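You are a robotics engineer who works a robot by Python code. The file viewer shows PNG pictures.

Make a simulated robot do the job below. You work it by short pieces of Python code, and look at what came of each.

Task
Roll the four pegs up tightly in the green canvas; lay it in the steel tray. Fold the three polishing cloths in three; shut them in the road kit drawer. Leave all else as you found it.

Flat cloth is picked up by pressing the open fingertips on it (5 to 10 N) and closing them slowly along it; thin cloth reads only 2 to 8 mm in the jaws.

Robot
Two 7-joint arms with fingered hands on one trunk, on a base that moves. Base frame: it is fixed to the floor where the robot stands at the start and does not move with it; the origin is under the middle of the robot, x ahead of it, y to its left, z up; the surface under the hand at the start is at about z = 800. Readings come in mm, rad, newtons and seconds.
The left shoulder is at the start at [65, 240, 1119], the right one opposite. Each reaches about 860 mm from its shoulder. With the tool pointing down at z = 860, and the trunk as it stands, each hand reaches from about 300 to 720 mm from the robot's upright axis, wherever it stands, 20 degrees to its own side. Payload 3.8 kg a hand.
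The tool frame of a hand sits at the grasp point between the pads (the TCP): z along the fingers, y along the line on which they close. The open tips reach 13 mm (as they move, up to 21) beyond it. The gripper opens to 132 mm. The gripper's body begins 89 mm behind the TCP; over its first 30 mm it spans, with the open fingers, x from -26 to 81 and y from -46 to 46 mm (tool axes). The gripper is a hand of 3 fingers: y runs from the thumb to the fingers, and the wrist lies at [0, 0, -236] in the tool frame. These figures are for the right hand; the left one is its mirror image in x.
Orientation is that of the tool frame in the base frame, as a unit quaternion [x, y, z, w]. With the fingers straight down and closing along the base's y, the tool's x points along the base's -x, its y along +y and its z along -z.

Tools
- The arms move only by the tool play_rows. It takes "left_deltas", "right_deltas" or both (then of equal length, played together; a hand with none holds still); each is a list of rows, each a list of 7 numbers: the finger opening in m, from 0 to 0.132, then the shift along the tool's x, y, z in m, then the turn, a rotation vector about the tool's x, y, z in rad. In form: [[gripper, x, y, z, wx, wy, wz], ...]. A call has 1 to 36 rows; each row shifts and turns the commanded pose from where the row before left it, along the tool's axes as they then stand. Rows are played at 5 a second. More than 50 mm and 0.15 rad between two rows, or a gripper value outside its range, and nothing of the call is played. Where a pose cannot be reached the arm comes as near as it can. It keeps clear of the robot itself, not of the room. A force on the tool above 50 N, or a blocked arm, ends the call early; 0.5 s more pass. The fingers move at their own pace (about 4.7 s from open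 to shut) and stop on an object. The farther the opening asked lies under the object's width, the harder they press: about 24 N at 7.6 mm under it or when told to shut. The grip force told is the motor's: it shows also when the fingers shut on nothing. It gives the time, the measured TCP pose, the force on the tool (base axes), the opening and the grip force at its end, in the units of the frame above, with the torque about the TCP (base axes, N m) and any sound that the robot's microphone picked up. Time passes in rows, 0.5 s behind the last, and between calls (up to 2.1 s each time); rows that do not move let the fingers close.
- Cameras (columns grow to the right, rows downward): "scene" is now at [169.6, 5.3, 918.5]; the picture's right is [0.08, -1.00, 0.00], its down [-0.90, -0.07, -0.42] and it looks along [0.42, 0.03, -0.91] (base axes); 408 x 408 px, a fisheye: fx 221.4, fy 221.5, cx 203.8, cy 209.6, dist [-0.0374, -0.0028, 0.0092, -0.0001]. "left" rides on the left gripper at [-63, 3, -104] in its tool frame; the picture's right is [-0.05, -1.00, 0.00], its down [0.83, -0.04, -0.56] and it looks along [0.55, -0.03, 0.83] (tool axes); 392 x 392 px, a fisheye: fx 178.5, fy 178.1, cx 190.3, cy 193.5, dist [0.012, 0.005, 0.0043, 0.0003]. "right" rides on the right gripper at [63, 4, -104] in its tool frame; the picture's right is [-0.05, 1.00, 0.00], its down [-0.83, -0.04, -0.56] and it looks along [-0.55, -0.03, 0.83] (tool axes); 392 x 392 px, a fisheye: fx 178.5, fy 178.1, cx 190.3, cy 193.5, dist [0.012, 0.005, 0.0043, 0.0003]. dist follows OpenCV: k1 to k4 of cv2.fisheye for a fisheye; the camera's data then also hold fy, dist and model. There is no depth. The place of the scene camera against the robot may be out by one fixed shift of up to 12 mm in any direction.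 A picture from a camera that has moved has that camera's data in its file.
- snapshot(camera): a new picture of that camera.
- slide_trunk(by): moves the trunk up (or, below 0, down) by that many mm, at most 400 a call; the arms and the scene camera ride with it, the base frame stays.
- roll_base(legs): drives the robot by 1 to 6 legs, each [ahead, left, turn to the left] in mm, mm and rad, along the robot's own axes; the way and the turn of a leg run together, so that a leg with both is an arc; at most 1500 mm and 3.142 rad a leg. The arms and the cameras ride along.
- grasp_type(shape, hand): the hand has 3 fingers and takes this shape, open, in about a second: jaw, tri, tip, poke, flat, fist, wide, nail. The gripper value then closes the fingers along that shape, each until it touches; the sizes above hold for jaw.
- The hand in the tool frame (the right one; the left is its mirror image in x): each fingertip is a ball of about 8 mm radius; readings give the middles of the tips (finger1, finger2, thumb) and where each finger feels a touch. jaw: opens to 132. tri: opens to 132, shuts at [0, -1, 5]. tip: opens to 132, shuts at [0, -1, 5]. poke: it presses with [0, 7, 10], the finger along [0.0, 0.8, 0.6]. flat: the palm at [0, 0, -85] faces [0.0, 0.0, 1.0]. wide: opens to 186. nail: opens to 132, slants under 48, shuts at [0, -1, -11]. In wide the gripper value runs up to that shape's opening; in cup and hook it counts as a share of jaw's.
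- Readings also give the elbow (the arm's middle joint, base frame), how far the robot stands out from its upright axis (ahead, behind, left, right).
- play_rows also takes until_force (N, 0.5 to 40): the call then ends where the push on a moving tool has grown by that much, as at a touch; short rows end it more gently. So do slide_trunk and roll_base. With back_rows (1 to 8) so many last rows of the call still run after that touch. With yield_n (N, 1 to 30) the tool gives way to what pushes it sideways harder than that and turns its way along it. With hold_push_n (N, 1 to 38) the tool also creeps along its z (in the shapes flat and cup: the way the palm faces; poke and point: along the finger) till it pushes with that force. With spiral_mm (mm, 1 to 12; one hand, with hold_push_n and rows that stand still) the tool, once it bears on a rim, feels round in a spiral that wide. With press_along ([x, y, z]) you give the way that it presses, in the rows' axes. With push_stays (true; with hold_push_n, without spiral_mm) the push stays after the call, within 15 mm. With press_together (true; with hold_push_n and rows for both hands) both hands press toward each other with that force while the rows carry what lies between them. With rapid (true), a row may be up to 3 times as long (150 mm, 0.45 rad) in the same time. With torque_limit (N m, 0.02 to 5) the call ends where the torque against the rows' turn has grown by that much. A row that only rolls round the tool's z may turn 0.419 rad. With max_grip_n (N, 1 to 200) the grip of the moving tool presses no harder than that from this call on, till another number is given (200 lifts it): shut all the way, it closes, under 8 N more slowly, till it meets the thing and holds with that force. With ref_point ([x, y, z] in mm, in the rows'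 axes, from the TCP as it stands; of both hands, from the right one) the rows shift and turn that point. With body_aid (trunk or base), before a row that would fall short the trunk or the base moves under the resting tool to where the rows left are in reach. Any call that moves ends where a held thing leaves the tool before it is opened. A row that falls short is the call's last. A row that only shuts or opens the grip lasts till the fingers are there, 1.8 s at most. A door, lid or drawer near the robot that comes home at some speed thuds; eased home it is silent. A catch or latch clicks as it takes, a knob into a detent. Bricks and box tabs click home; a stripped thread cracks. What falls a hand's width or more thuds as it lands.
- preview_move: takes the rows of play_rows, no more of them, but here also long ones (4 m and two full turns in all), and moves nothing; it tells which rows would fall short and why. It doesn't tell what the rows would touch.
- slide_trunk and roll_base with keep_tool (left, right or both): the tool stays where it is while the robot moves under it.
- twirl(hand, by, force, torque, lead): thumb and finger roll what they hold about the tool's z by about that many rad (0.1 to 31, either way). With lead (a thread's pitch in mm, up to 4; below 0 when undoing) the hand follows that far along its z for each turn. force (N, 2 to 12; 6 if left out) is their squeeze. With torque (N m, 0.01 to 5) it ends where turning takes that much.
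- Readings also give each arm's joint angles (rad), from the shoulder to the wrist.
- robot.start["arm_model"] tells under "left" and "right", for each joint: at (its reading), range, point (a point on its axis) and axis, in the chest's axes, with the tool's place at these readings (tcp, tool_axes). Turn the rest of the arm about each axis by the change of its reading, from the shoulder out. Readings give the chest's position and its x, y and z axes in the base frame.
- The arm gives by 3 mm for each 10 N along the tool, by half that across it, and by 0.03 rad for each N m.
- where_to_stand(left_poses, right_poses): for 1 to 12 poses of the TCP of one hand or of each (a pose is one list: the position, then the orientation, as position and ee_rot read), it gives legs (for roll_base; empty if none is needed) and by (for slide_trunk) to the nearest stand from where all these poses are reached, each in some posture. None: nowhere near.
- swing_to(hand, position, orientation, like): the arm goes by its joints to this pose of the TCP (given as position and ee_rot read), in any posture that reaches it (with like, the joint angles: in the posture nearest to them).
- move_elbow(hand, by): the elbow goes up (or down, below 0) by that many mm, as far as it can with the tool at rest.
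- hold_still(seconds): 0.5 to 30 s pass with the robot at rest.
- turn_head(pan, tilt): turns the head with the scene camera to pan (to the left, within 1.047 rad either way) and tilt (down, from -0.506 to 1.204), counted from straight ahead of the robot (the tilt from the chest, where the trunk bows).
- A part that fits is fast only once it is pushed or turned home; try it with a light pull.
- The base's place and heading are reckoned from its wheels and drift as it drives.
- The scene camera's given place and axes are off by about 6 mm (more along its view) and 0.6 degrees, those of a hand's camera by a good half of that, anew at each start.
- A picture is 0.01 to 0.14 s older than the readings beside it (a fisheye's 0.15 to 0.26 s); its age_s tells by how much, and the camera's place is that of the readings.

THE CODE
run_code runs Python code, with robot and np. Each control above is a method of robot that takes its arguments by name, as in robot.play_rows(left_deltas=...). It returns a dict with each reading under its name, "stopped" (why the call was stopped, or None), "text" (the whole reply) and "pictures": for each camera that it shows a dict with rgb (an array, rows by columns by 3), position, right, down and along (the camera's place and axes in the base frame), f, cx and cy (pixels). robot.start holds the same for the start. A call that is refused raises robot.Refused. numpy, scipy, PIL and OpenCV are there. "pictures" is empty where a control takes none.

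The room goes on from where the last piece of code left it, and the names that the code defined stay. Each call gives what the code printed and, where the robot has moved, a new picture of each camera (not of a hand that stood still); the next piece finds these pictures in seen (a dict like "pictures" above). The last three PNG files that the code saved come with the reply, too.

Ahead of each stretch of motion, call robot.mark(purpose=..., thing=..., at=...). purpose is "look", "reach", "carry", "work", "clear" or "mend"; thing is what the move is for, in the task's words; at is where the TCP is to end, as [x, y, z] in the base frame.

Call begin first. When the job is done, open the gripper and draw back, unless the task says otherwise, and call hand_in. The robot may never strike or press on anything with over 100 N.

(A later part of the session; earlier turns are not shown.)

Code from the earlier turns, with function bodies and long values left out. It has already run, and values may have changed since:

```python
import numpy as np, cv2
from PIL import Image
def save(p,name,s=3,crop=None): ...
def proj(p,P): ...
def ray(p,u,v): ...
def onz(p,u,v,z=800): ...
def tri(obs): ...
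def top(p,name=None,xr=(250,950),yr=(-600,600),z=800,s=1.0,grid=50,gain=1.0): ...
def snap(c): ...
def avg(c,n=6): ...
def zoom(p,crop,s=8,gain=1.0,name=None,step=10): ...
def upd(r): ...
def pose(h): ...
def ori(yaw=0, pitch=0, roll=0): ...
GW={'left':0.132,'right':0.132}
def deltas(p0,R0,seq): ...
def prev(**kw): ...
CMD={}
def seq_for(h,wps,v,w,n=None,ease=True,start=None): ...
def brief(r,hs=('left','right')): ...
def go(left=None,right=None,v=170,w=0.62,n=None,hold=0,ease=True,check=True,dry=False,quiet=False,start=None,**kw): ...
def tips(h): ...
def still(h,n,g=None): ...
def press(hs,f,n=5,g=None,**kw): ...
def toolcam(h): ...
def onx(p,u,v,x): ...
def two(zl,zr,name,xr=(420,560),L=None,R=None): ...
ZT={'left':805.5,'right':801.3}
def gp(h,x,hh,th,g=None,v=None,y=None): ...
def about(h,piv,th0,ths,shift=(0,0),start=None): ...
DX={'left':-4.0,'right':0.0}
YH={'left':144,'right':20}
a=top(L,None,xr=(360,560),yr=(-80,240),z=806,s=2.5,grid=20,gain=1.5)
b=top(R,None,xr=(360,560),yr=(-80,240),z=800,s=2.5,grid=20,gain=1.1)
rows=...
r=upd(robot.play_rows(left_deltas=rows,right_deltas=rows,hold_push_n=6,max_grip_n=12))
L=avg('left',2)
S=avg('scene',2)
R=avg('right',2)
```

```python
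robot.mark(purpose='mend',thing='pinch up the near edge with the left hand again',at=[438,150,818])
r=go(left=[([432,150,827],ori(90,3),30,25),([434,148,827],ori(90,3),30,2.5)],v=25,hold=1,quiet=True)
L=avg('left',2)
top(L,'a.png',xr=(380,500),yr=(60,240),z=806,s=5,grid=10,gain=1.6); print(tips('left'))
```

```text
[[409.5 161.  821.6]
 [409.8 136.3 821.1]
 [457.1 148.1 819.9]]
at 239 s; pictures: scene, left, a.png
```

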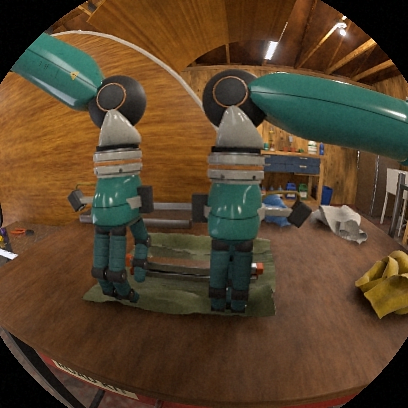

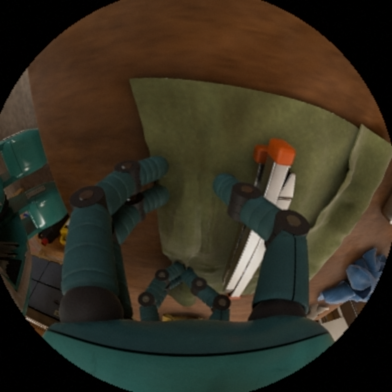

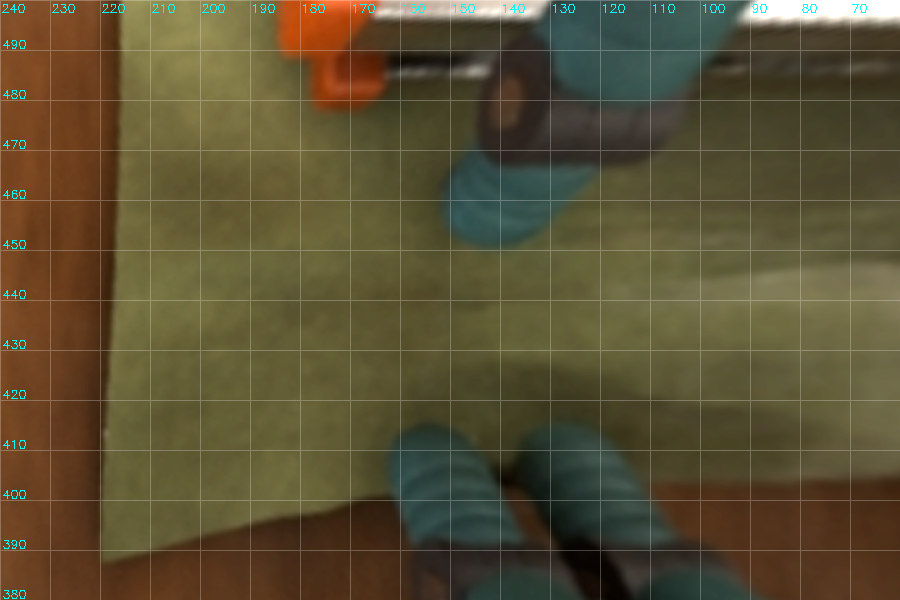

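```python
r=go(left=[([434,148,821],ori(90,3),30)],v=30,quiet=True)
r=press(('left',),9,7); print(r['left_moment'],tips('left'))
rows=[[g/1000,0,-0.0011,0,-0.008,0,0] for g in (26,22,18,14,10)]+[[0.010,0,0,0,0,0,0]]*2
r=upd(robot.play_rows(left_deltas=rows,hold_push_n=9,max_grip_n=12)); brief(r,('left',)); GW['left']=0.010
print(r['left_moment'],tips('left'))
L=avg('left',2)
zoom(L,(60,70,300,310),4,1.5,'a.png')
```

```text
left p [435.7 147.4 819.6] z [-0.04, 0.0, -1.0] y [-1.0, -0.0, 0.04] F [-0.3, 2.4, 9.2] w 29.4 g 0.0 q [2.17, 0.98, -2.07, 1.96, -1.38, 0.93, 1.25]
t 241.4 stopped None ['left_mean force: [0.52, 1.94, 8.39]', 'right_mean force: [0.94, -0.53, 6.67]', "left joints allow a turn about the tool's z of: [4.189, -1.92]"]
[-0.03, -0.2, 0.06] [[412.3 159.5 815.8]
 [412.7 134.8 815.1]
 [458.6 147.  815.1]]
left p [438.9 147.  816. ] z [-0.09, 0.01, -1.0] y [-1.0, 0.0, 0.09] F [-1.1, 1.1, 11.4] w 8.1 g 2.4 q [2.14, 0.96, -2.05, 1.89, -1.3, 0.97, 1.17]
t 243.3 stopped None ['left_mean force: [-1.5, 0.95, 10.35]', 'right_mean force: [1.12, -0.23, 6.14]', "left joints allow a turn about the tool's z of: [4.189, -2.094]"]
[-0.14, 0.07, 0.01] [[430.8 158.9 813.7]
 [430.7 135.2 814.5]
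 [443.7 146.8 815.7]]
at 244 s; pictures: scene, left, a.png
```

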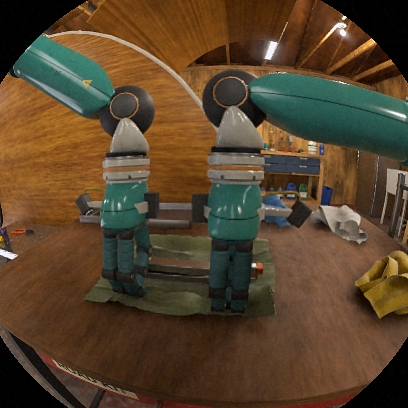

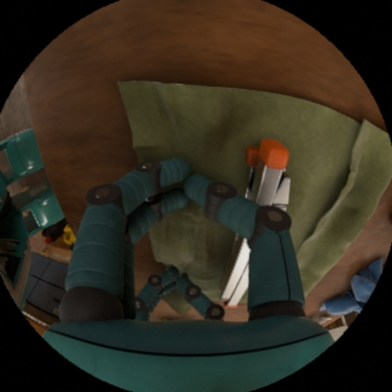

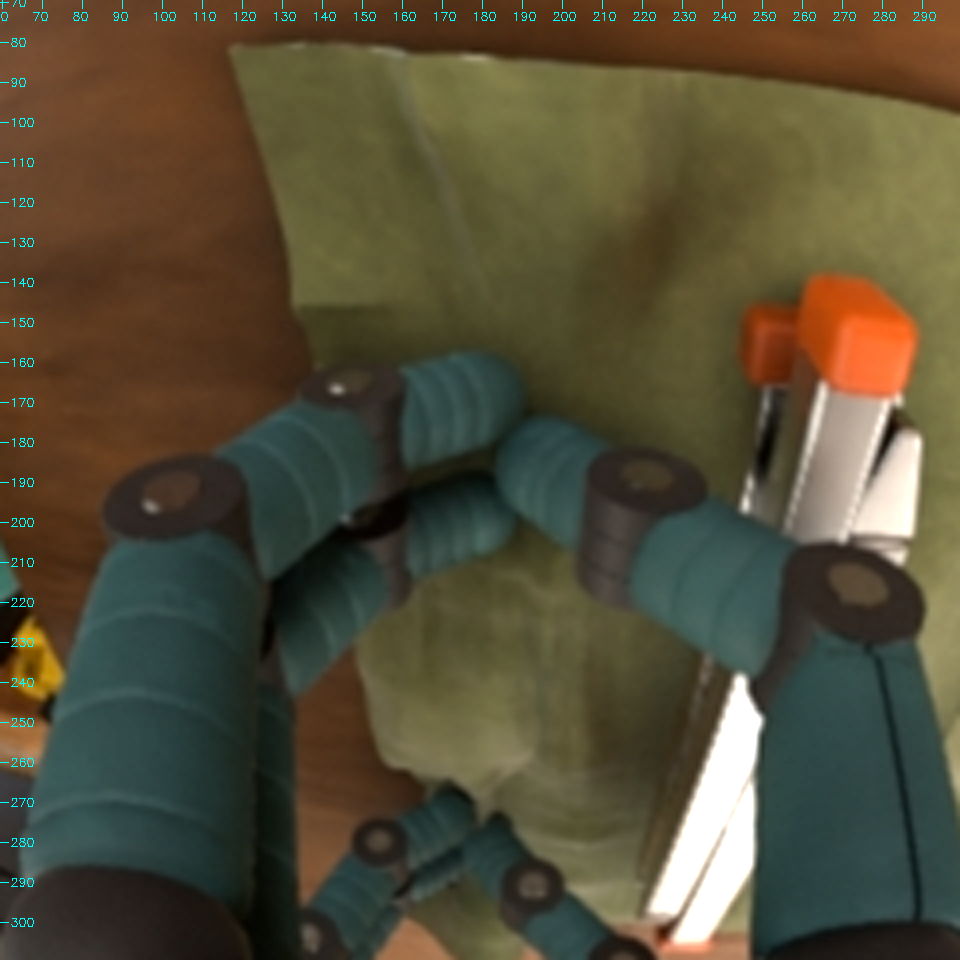

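```python
r=go(left=[([436,147,826],ori(90,2),28,25),([430,143,826],ori(90,-0.5),28,3)],v=25,hold=1,quiet=True)
L=avg('left',2)
top(L,'a.png',xr=(380,500),yr=(60,240),z=806,s=5,grid=10,gain=1.6); print(tips('left'))
r=go(left=[([431,143,820.5],ori(90,-0.5),28)],v=30,quiet=True)
r=press(('left',),10,7); print(r['left_moment'],tips('left'))
rows=[[g/1000,0,-0.002,0,0,0,0] for g in (24,20,16,12)]+[[0.012,0,0,0,0,0,0]]*2
r=upd(robot.play_rows(left_deltas=rows,hold_push_n=10,max_grip_n=12)); brief(r,('left',)); GW['left']=0.012
print(r['left_moment'],tips('left'))
L=avg('left',2)
zoom(L,(60,70,300,310),4,1.5,'b.png')
```

```text
[[408.5 156.1 815.6]
 [409.2 132.1 815.3]
 [454.1 143.5 817.6]]
left p [430.1 143.4 819.3] z [0.0, 0.0, -1.0] y [-1.0, -0.0, -0.0] F [-1.5, 2.0, 12.1] w 27.2 g 0.0 q [2.18, 0.98, -2.08, 2.02, -1.46, 0.91, 1.35]
t 249.8 stopped None ['left_mean force: [-1.57, 1.65, 9.68]', 'right_mean force: [1.01, -0.52, 6.45]', "left joints allow a turn about the tool's z of: [4.363, -1.745]"]
[0.1, 0.32, -0.01] [[408.7 155.1 814.7]
 [408.3 131.7 813.4]
 [453.1 143.3 815.3]]
left p [438.5 142.6 816.3] z [0.01, -0.0, -1.0] y [-1.0, -0.0, -0.01] F [-1.6, 0.2, 12.6] w 9.8 g 2.0 q [2.17, 0.97, -2.07, 1.99, -1.46, 0.9, 1.33]
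t 251.5 stopped None ['left_mean force: [-2.07, 0.16, 10.6]', 'right_mean force: [1.06, -0.09, 5.77]', "left joints allow a turn about the tool's z of: [4.363, -1.92]"]
[-0.03, 0.07, 0.0] [[430.7 154.3 812.3]
 [430.1 131.1 813.4]
 [446.5 142.4 813.7]]
at 252 s; pictures: scene, left, a.png, b.png
```

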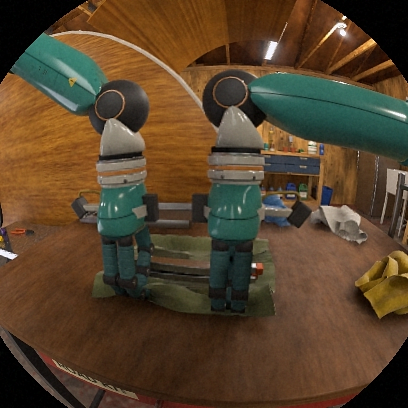

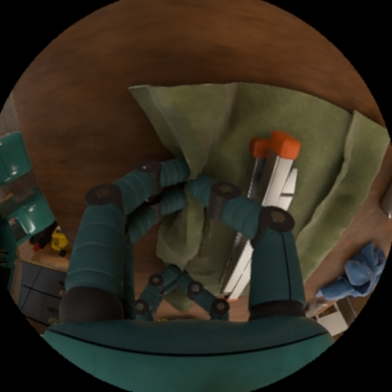

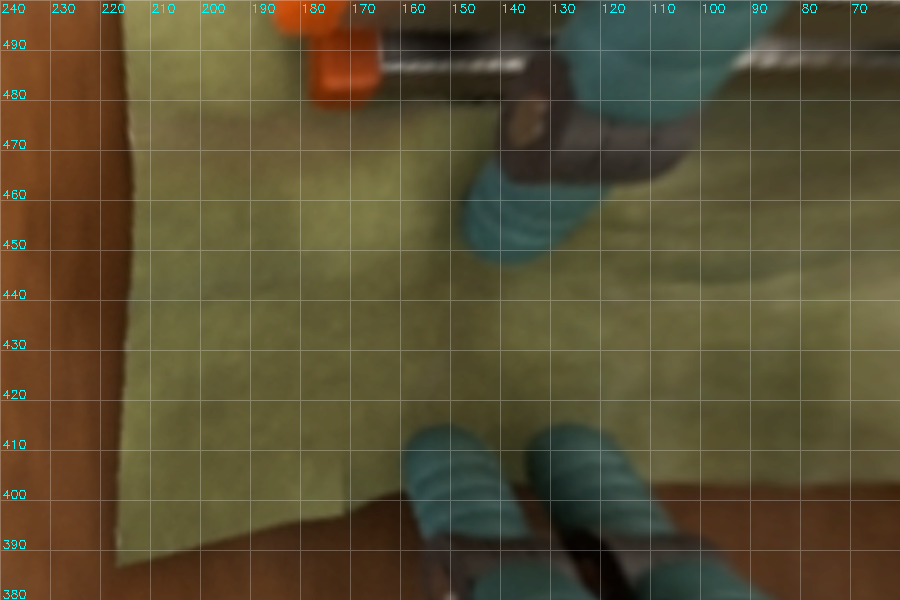

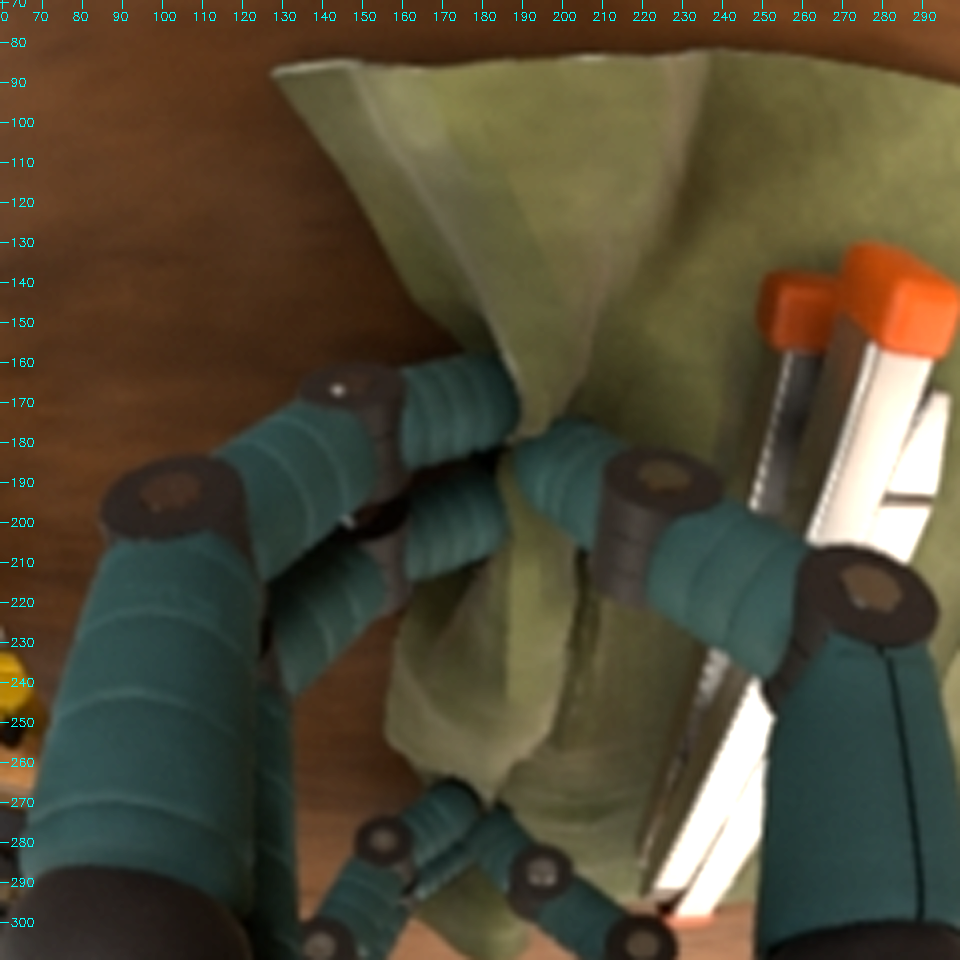

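```python
print(GW,CMD)
ps=avg('scene',3); pl=avg('left',3); pr=avg('right',3)
save(ps,'s.png',2); save(pl,'l.png',2); save(pr,'r.png',2)
print(pose('left'),pose('right'))
```

```text
{'left': 0.012, 'right': 0} {'left': (array([431. , 143. , 820.5]), Rotation.from_matrix(array([[-0., -1.,  0.],
                            [-1.,  0., -0.],
                            [ 0., -0., -1.]]))), 'right': (array([425.,  10., 818.]), Rotation.from_matrix(array([[-0., -1., -0.],
                            [-1.,  0., -0.],
                            [ 0.,  0., -1.]])))}
(array([438.5, 142.6, 816.3]), Rotation.from_matrix(array([[ 0., -1.,  0.],
                            [-1., -0., -0.],
                            [ 0., -0., -1.]]))) (array([430.8,  10.3, 813.6]), Rotation.from_matrix(array([[-0. , -1. , -0.1],
                            [-1. ,  0. ,  0. ],
                            [-0. ,  0.1, -1. ]])))
at 252 s; pictures: s.png, l.png, r.png
```

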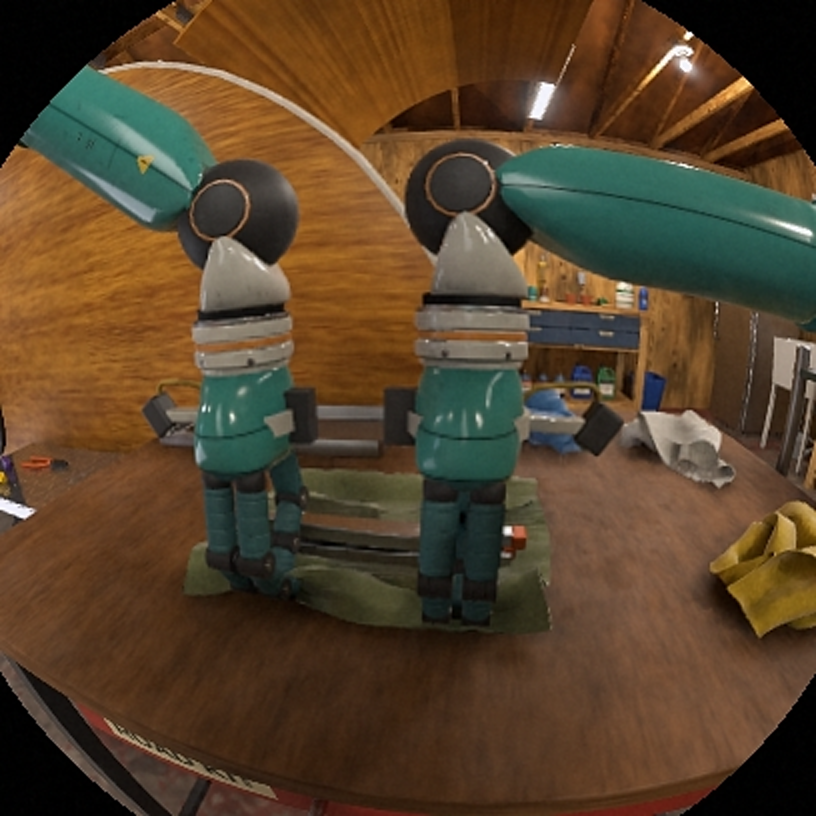

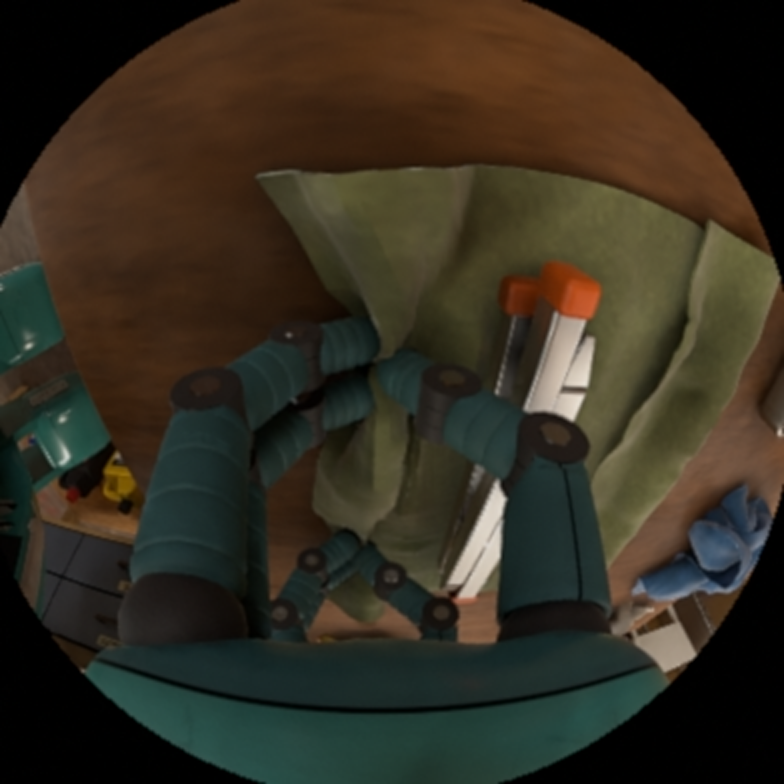

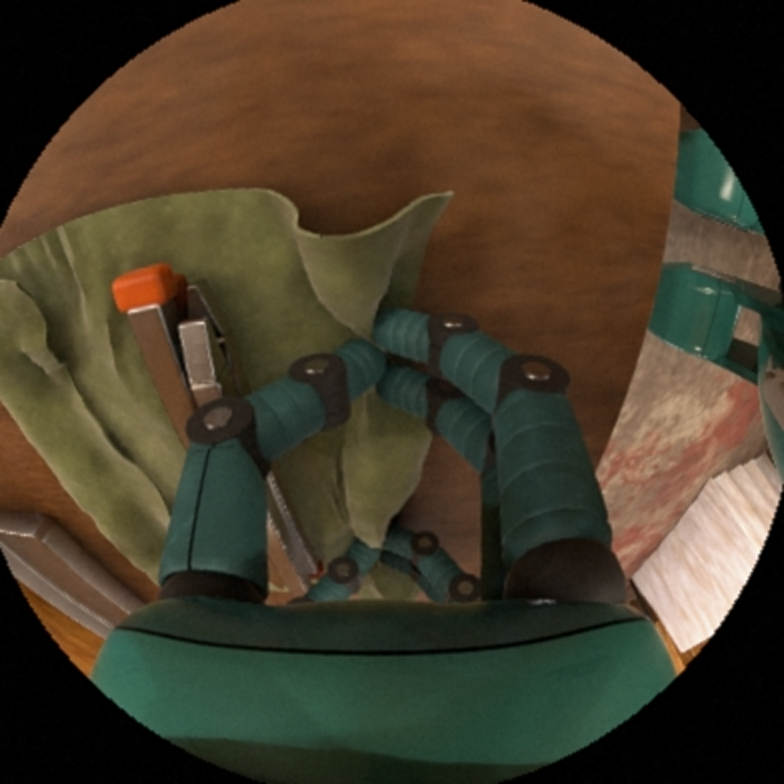

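```python
robot.mark(purpose='work',thing='green canvas',at=[438,143,817])
r=press(('left',),None,3,g=0,max_grip_n=12)
print(tips('left'),tips('right'))
print(r['text'])
```

```text
left p [438.3 142.4 816.3] z [0.01, -0.0, -1.0] y [-1.0, -0.0, -0.01] F [-2.5, 0.4, 13.1] w 7.6 g 12.6 q [2.17, 0.97, -2.07, 1.99, -1.46, 0.9, 1.33]
t 252.5 stopped None ['left_mean force: [-2.16, 0.42, 13.06]', 'right_mean force: [1.34, -0.22, 6.15]', "left joints allow a turn about the tool's z of: [4.363, -1.92]"]
[[432.4 154.3 813.5]
 [431.5 130.7 813.4]
 [445.6 143.4 815.5]] [[422.7  -1.5 810.1]
 [423.   22.7 810. ]
 [435.8  10.6 811.4]]
time_s: 252.5
left_position: [438.3, 142.4, 816.3]
left_ee_rot: [0.708, -0.707, 0.004, -0.002]
left_force: [-2.5, 0.4, 13.1]
left_mean force: [-2.16, 0.42, 13.06]
left_moment: [0.0, 0.09, 0.0]
left_width: 7.6
left_grip_force: 12.6
left_shape: jaw
left_fingertips: [[-11.9, 5.9, 2.7], [11.7, 6.8, 2.9], [-1.0, -7.3, 0.9]]
left_joint angles: [2.173, 0.974, -2.073, 1.99, -1.457, 0.902, 1.33]
left_elbow: [351.0, 364.9, 1232.9]
right_position: [430.8, 10.3, 813.6]
right_ee_rot: [-0.698, 0.714, 0.03, -0.028]
right_force: [1.4, -0.3, 5.9]
right_mean force: [1.34, -0.22, 6.15]
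right_moment: [0.04, 0.07, 0.0]
right_width: 3.9
right_grip_force: 11.5
right_shape: jaw
right_fingertips: [[12.0, 7.5, 4.1], [-12.2, 7.8, 4.3], [-0.4, -5.2, 1.8]]
right_joint angles: [1.574, 0.538, -1.164, 1.669, 1.377, -1.637, -1.693]
right_elbow: [377.9, -281.0, 1038.8]
left joints allow a turn about the tool's z of: [4.363, -1.92]
trunk travel left (down, up): [-421.0, 61.0]
robot x, y, heading: [-0.7, 0.2, -0.001]
stands out: [490.0, 280.0, 440.0, 340.0]
chest position: [24.0, -0.2, 1123.6]
chest axes: [[0.9357, 0.0001, -0.3529], [0.0, 1.0, 0.0002], [0.3529, -0.0002, 0.9357]]
head pan, tilt: [0.152, 0.3]
at 253 s; pictures: scene
```

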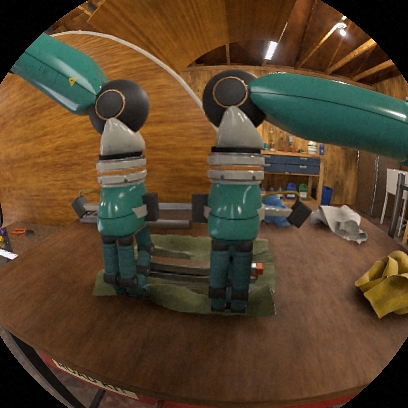

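```python
pl=avg('left',5); pr=avg('right',5)
two(826,822,'a.png',xr=(400,560),L=pl,R=pr)
two(806,802,'b.png',xr=(400,560),L=pl,R=pr)
```

```text
at 253 s; pictures: a.png, b.png
```

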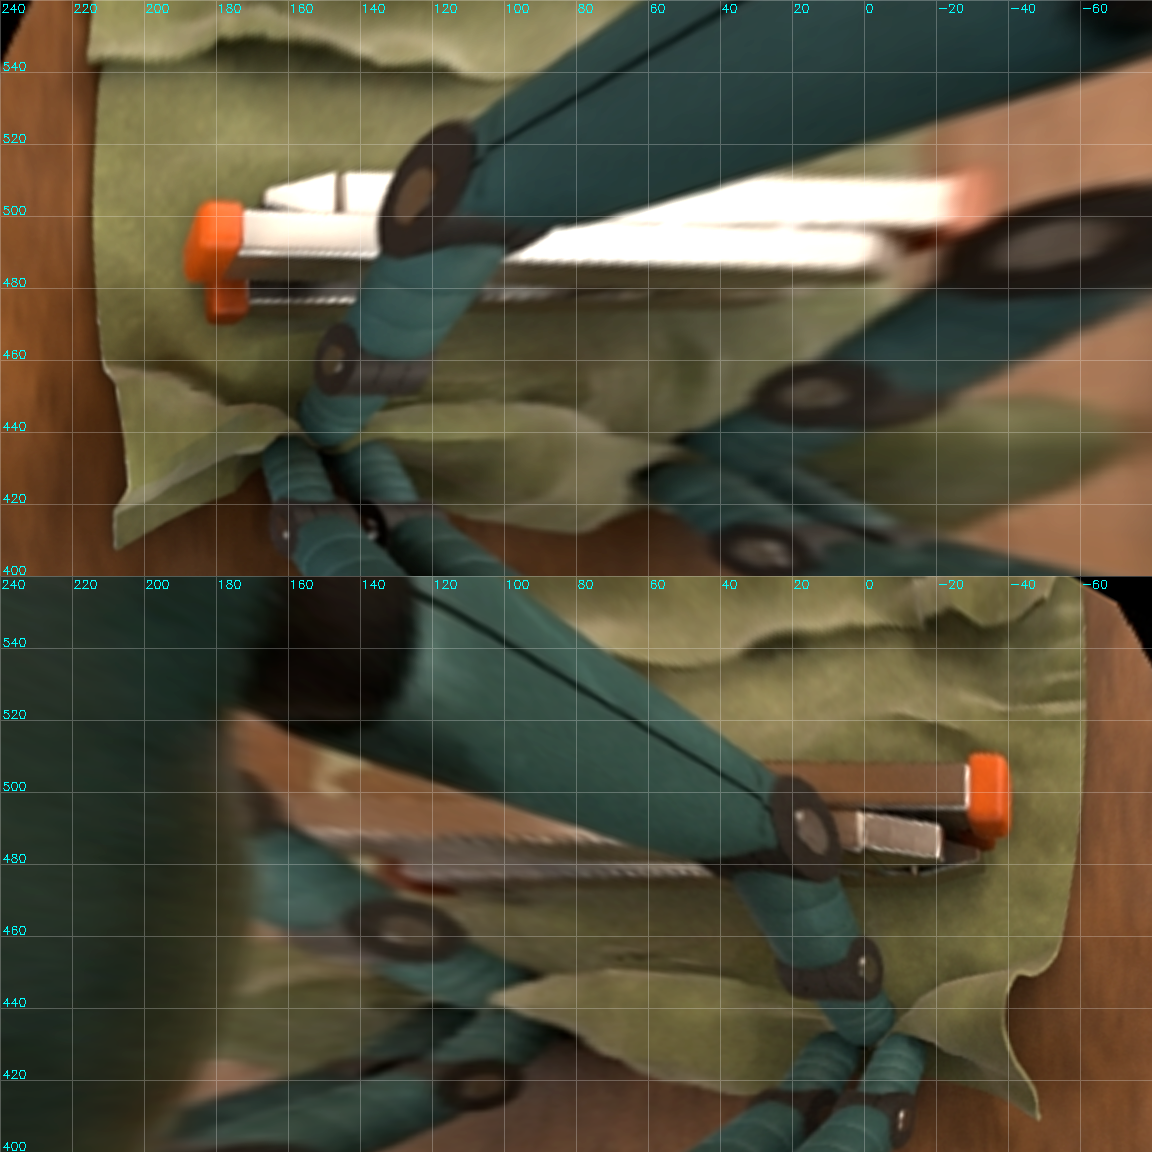

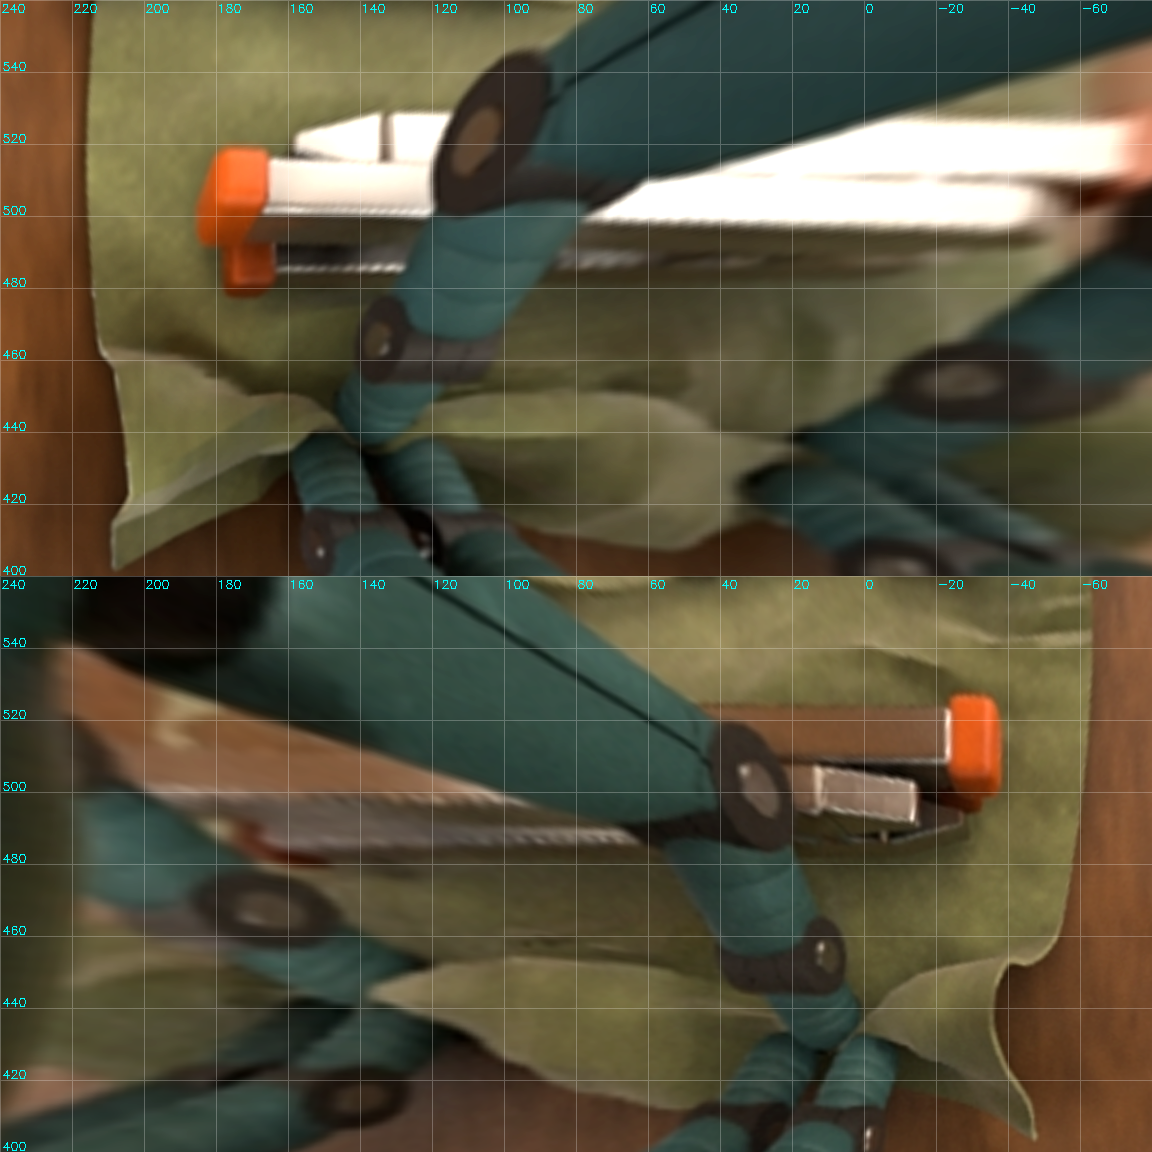

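```python
print(ZT,DX,YH)
def tp(h,x,y,hh,th=0,g=None,v=None,yaw=90):
    Rr=ori(yaw,th); c=np.array([x,y,ZT[h]+hh]); p=c-Rr.apply([0,0,4.5])
    return (p,Rr,g) if v is None else (p,Rr,g,v)
robot.mark(purpose='work',thing='green canvas',at=[504,142,849])
L=[tp('left',x,142.5,hh,th) for x,hh,th in [(441,22,0),(451,36,2),(466,45,4),(484,47,6),(495,44,8),(502,40,10)]]
R=[tp('right',x,10.3,hh,th,yaw=89) for x,hh,th in [(432,24,4),(444,41,5),(462,52,6),(482,54,7),(497,49,9),(506,41,10)]]
r=go(left=L,right=R,v=70)
print(tips('left'),tips('right'))
```

```text
{'left': 805.5, 'right': 801.3} {'left': -4.0, 'right': 0.0} {'left': 144, 'right': 20}
left p [503.2 142.9 845.3] z [-0.18, -0.0, -0.98] y [-0.98, 0.0, 0.18] F [-0.2, 0.7, -0.2] w 5.9 g 11.8 q [2.09, 0.89, -1.93, 1.54, -1.09, 1.19, 0.88]
right p [506.5  10.  843.6] z [-0.17, -0.0, -0.99] y [-0.98, 0.01, 0.17] F [0.0, -0.1, 0.3] w 3.4 g 11.5 q [1.68, 0.45, -1.11, 1.24, 1.48, -1.71, -2.01]
t 255.2 stopped None ["left joints allow a turn about the tool's z of: [3.84, -2.443]", "right joints allow a turn about the tool's z of: [5.061, -0.873]"]
[[497.  154.8 843.7]
 [496.6 131.1 842.9]
 [508.7 142.8 843.3]] [[498.2  -1.9 840.9]
 [498.2  22.3 840.7]
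 [511.3  10.3 840.9]]
at 255 s; pictures: scene, right, left
```

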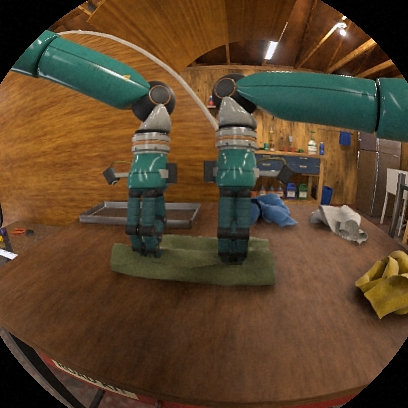

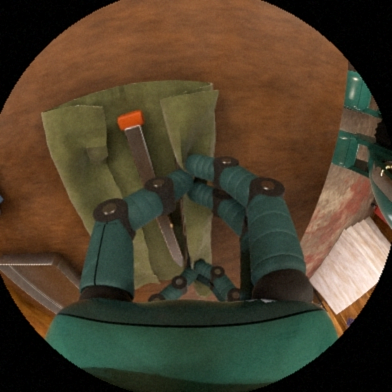

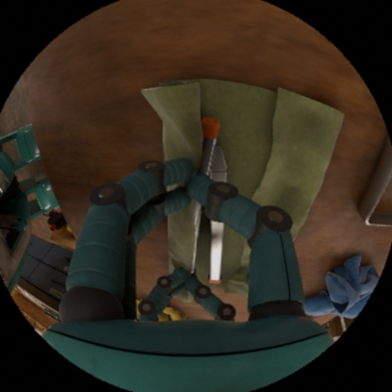

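```python
pl=avg('left',5); pr=avg('right',5); ps=avg('scene',4)
two(816,812,'a.png',xr=(450,610),L=pl,R=pr)
a=zoom(pl,(130,60,300,320),4,1.5); b=zoom(pr,(70,60,240,320),4,1.1)
Image.fromarray(np.hstack([a,b])).save('b.png')
zoom(ps,(90,200,300,300),5,1.3,'c.png')
```

```text
at 255 s; pictures: a.png, b.png, c.png
```

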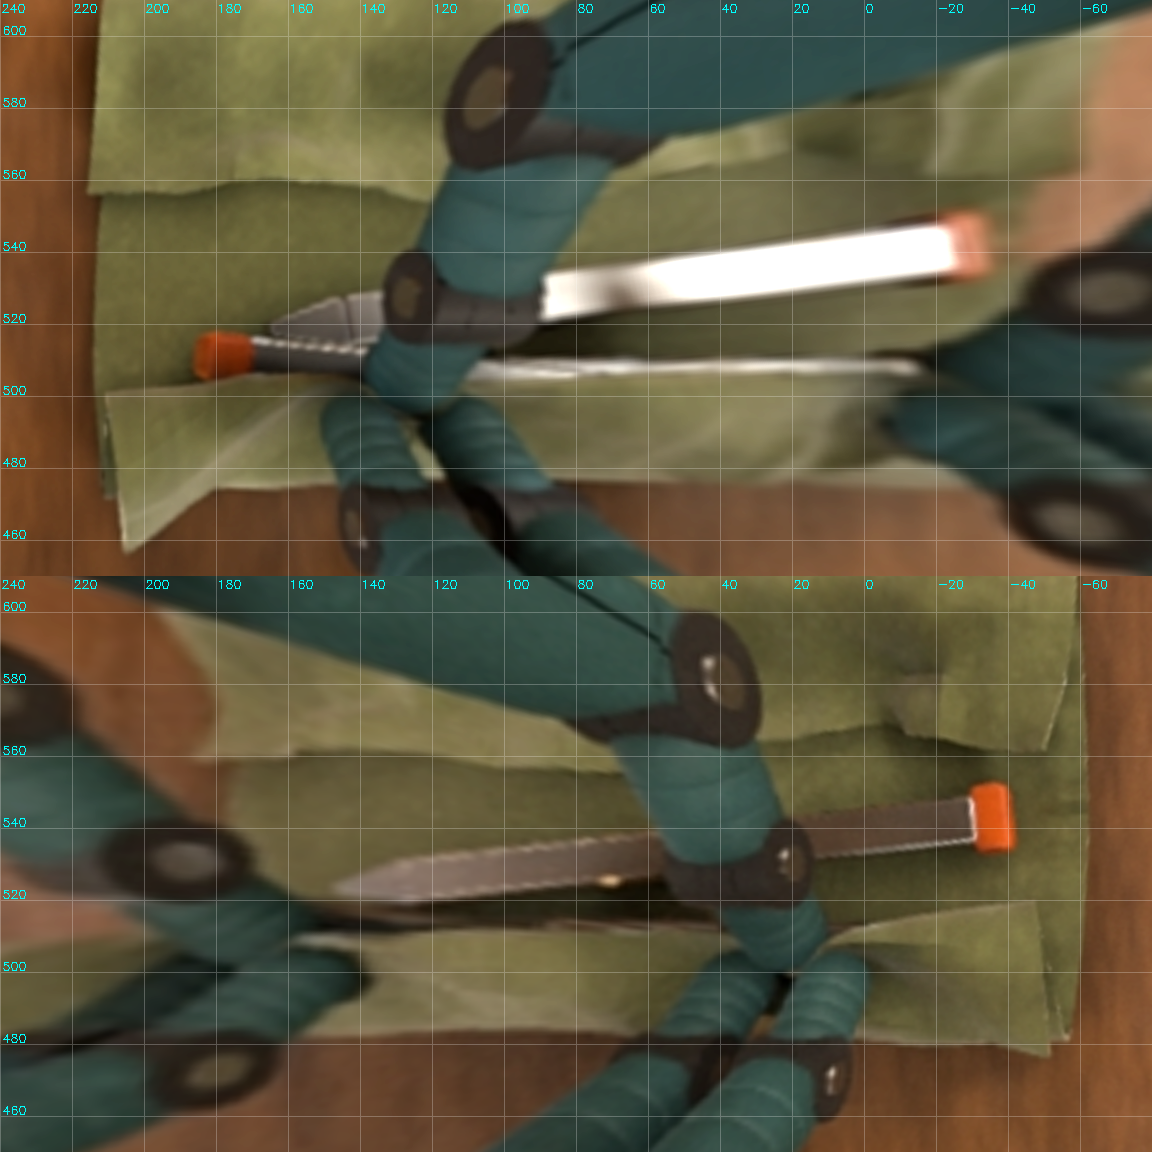

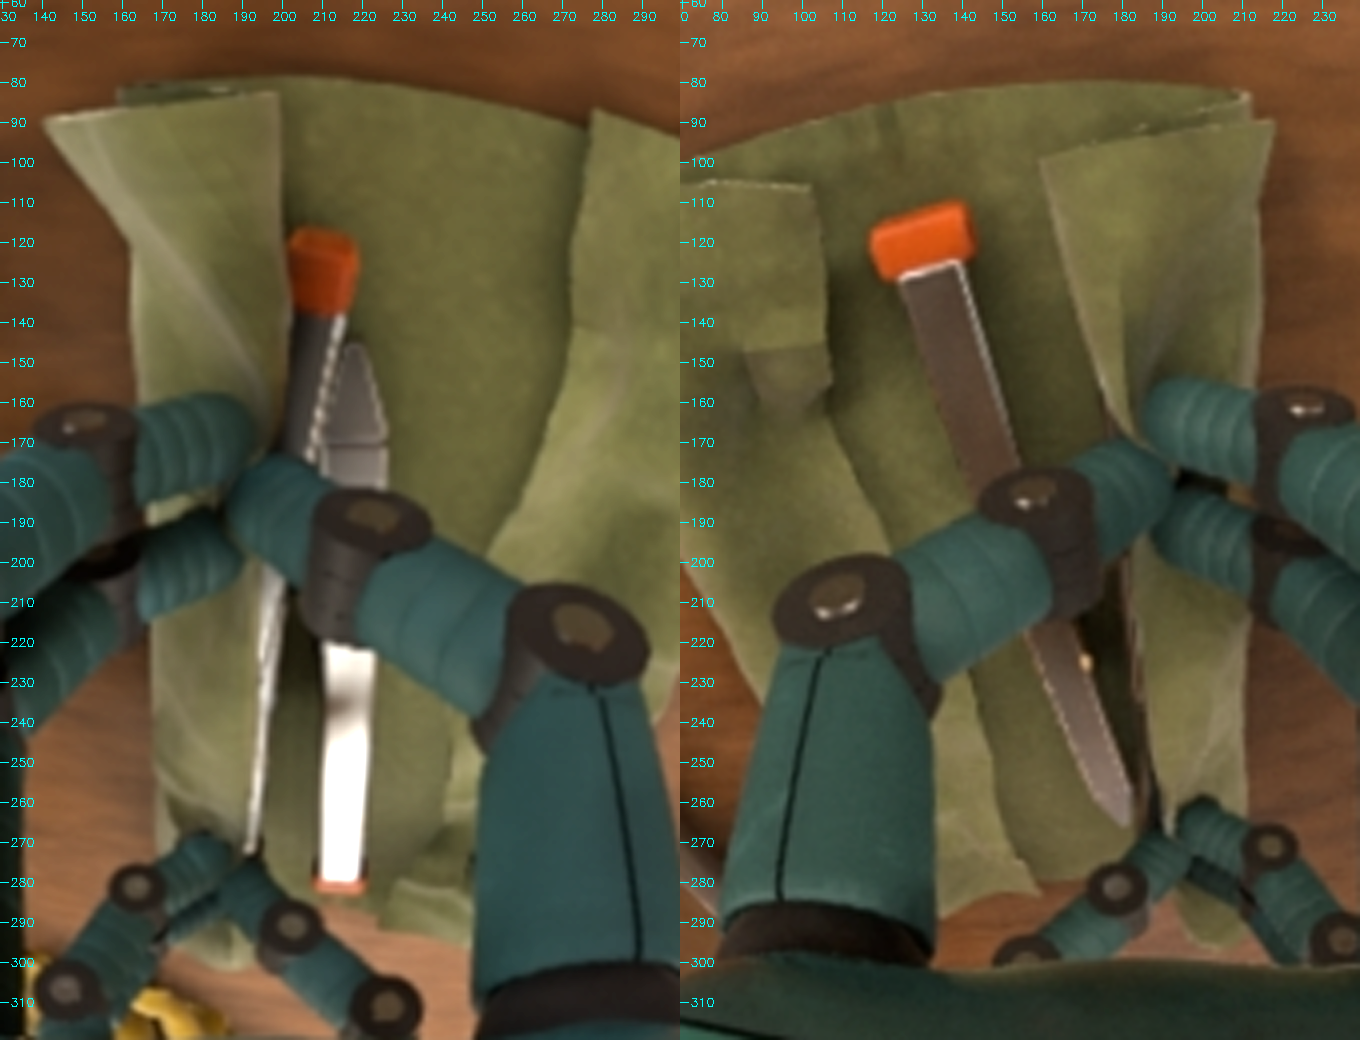

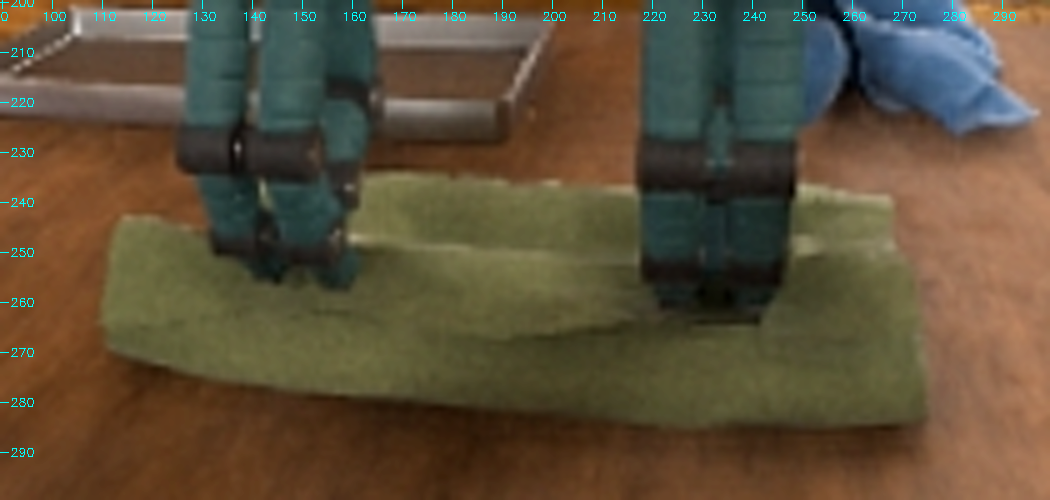

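```python
ps=avg('scene',10)
zoom(ps,(100,230,200,295),12,1.6,'a.png'); zoom(ps,(190,230,290,295),12,1.6,'b.png')
print('L ridge end',tri([(pl,198,83),(ps,114,243)]))
print('R ridge end',tri([(pr,160,99),(ps,268,250)]))
for u,v in [(230,264.5),(190,267),(145,262),(230,284),(190,281),(145,277)]:
    print(u,v,[np.round(onx(ps,u,v,x),1).tolist() for x in (470,480)],np.round(onz(ps,u,v,803),1))
print('C head',tri([(pl,210,125),(pr,183,268)]))
```

```text
L ridge end (array([502.5, 212.2, 842.3]), [2.945679380742544, 2.9456793807425194])
R ridge end (array([520.7, -43.4, 840.6]), [5.508038479279543, 5.508038479279566])
230 264.5 [[470.0, 20.2, 842.5], [480.0, 20.3, 836.4]] [535.2  21.1 803. ]
190 267 [[470.0, 75.6, 833.6], [480.0, 77.9, 827.2]] [517.7  86.5 803. ]
145 262 [[470.0, 144.0, 833.4], [480.0, 148.9, 827.0]] [517.5 167.4 803. ]
230 284 [[470.0, 18.3, 809.3], [480.0, 18.3, 802.0]] [478.6  18.3 803. ]
190 281 [[470.0, 76.4, 808.9], [480.0, 78.7, 801.5]] [478.   78.3 803. ]
145 277 [[470.0, 147.9, 805.5], [480.0, 152.9, 798.0]] [473.4 149.6 803. ]
C head (array([515.6, 176.1, 797.2]), [5.530911501787673, 5.530911501787893])
at 255 s; pictures: a.png, b.png
```

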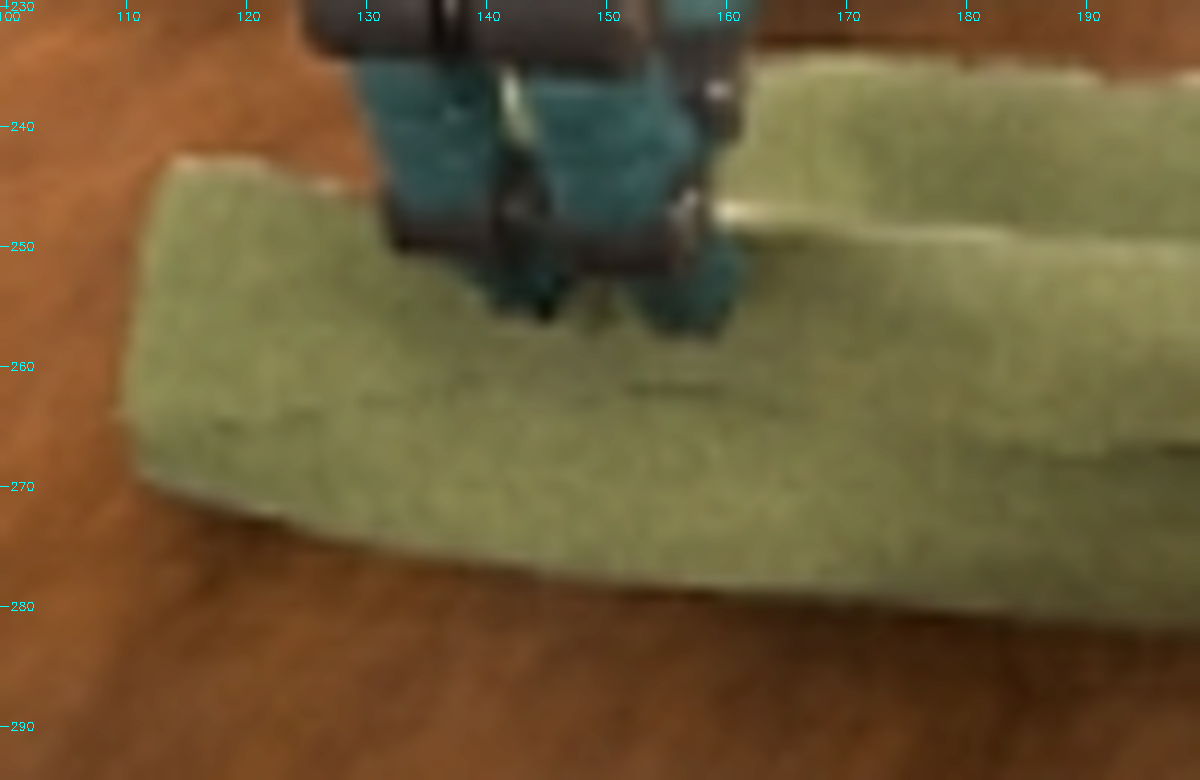

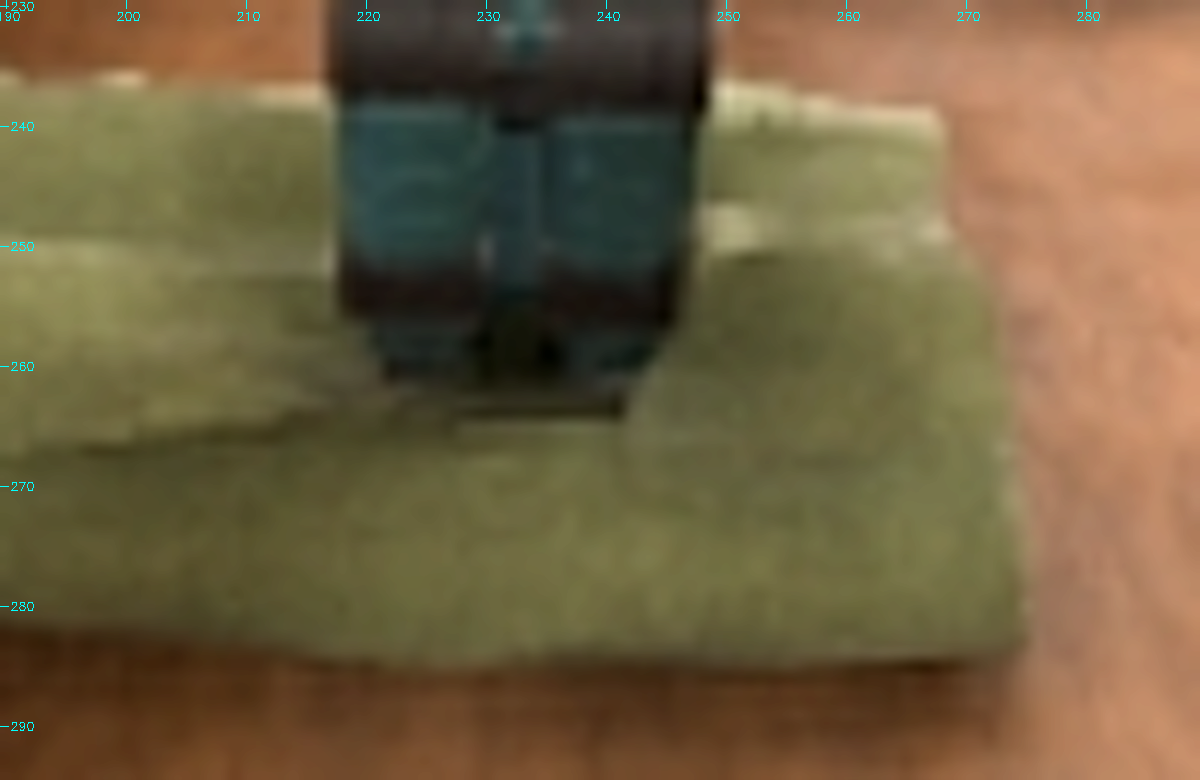

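```python
robot.mark(purpose='reach',thing='green canvas (far hem)',at=[585,22,850])
R=[tp('right',509,10.3,40,10,g=8,v=15,yaw=89),tp('right',516,10.3,42,8,g=20,v=20,yaw=89),tp('right',530,13,54,4,g=28,v=60),tp('right',575,22,52,0,g=28,v=120)]
r=go(right=R)
pl=avg('left',5); pr=avg('right',5); ps=avg('scene',4)
two(812,808,'a.png',xr=(460,650),L=pl,R=pr)
zoom(ps,(90,200,300,300),5,1.3,'c.png')
save(pr,'b.png',2.5)
```

```text
right p [575.5  21.6 857.3] z [-0.01, 0.0, -1.0] y [-1.0, 0.0, 0.01] F [0.2, -0.3, 0.0] w 28.0 g 0.0 q [1.76, 0.38, -1.12, 1.03, 1.37, -1.62, -2.15]
t 258.0 stopped None ["right joints allow a turn about the tool's z of: [5.236, -0.873]"]
at 258 s; pictures: scene, right, a.png, c.png, b.png
```

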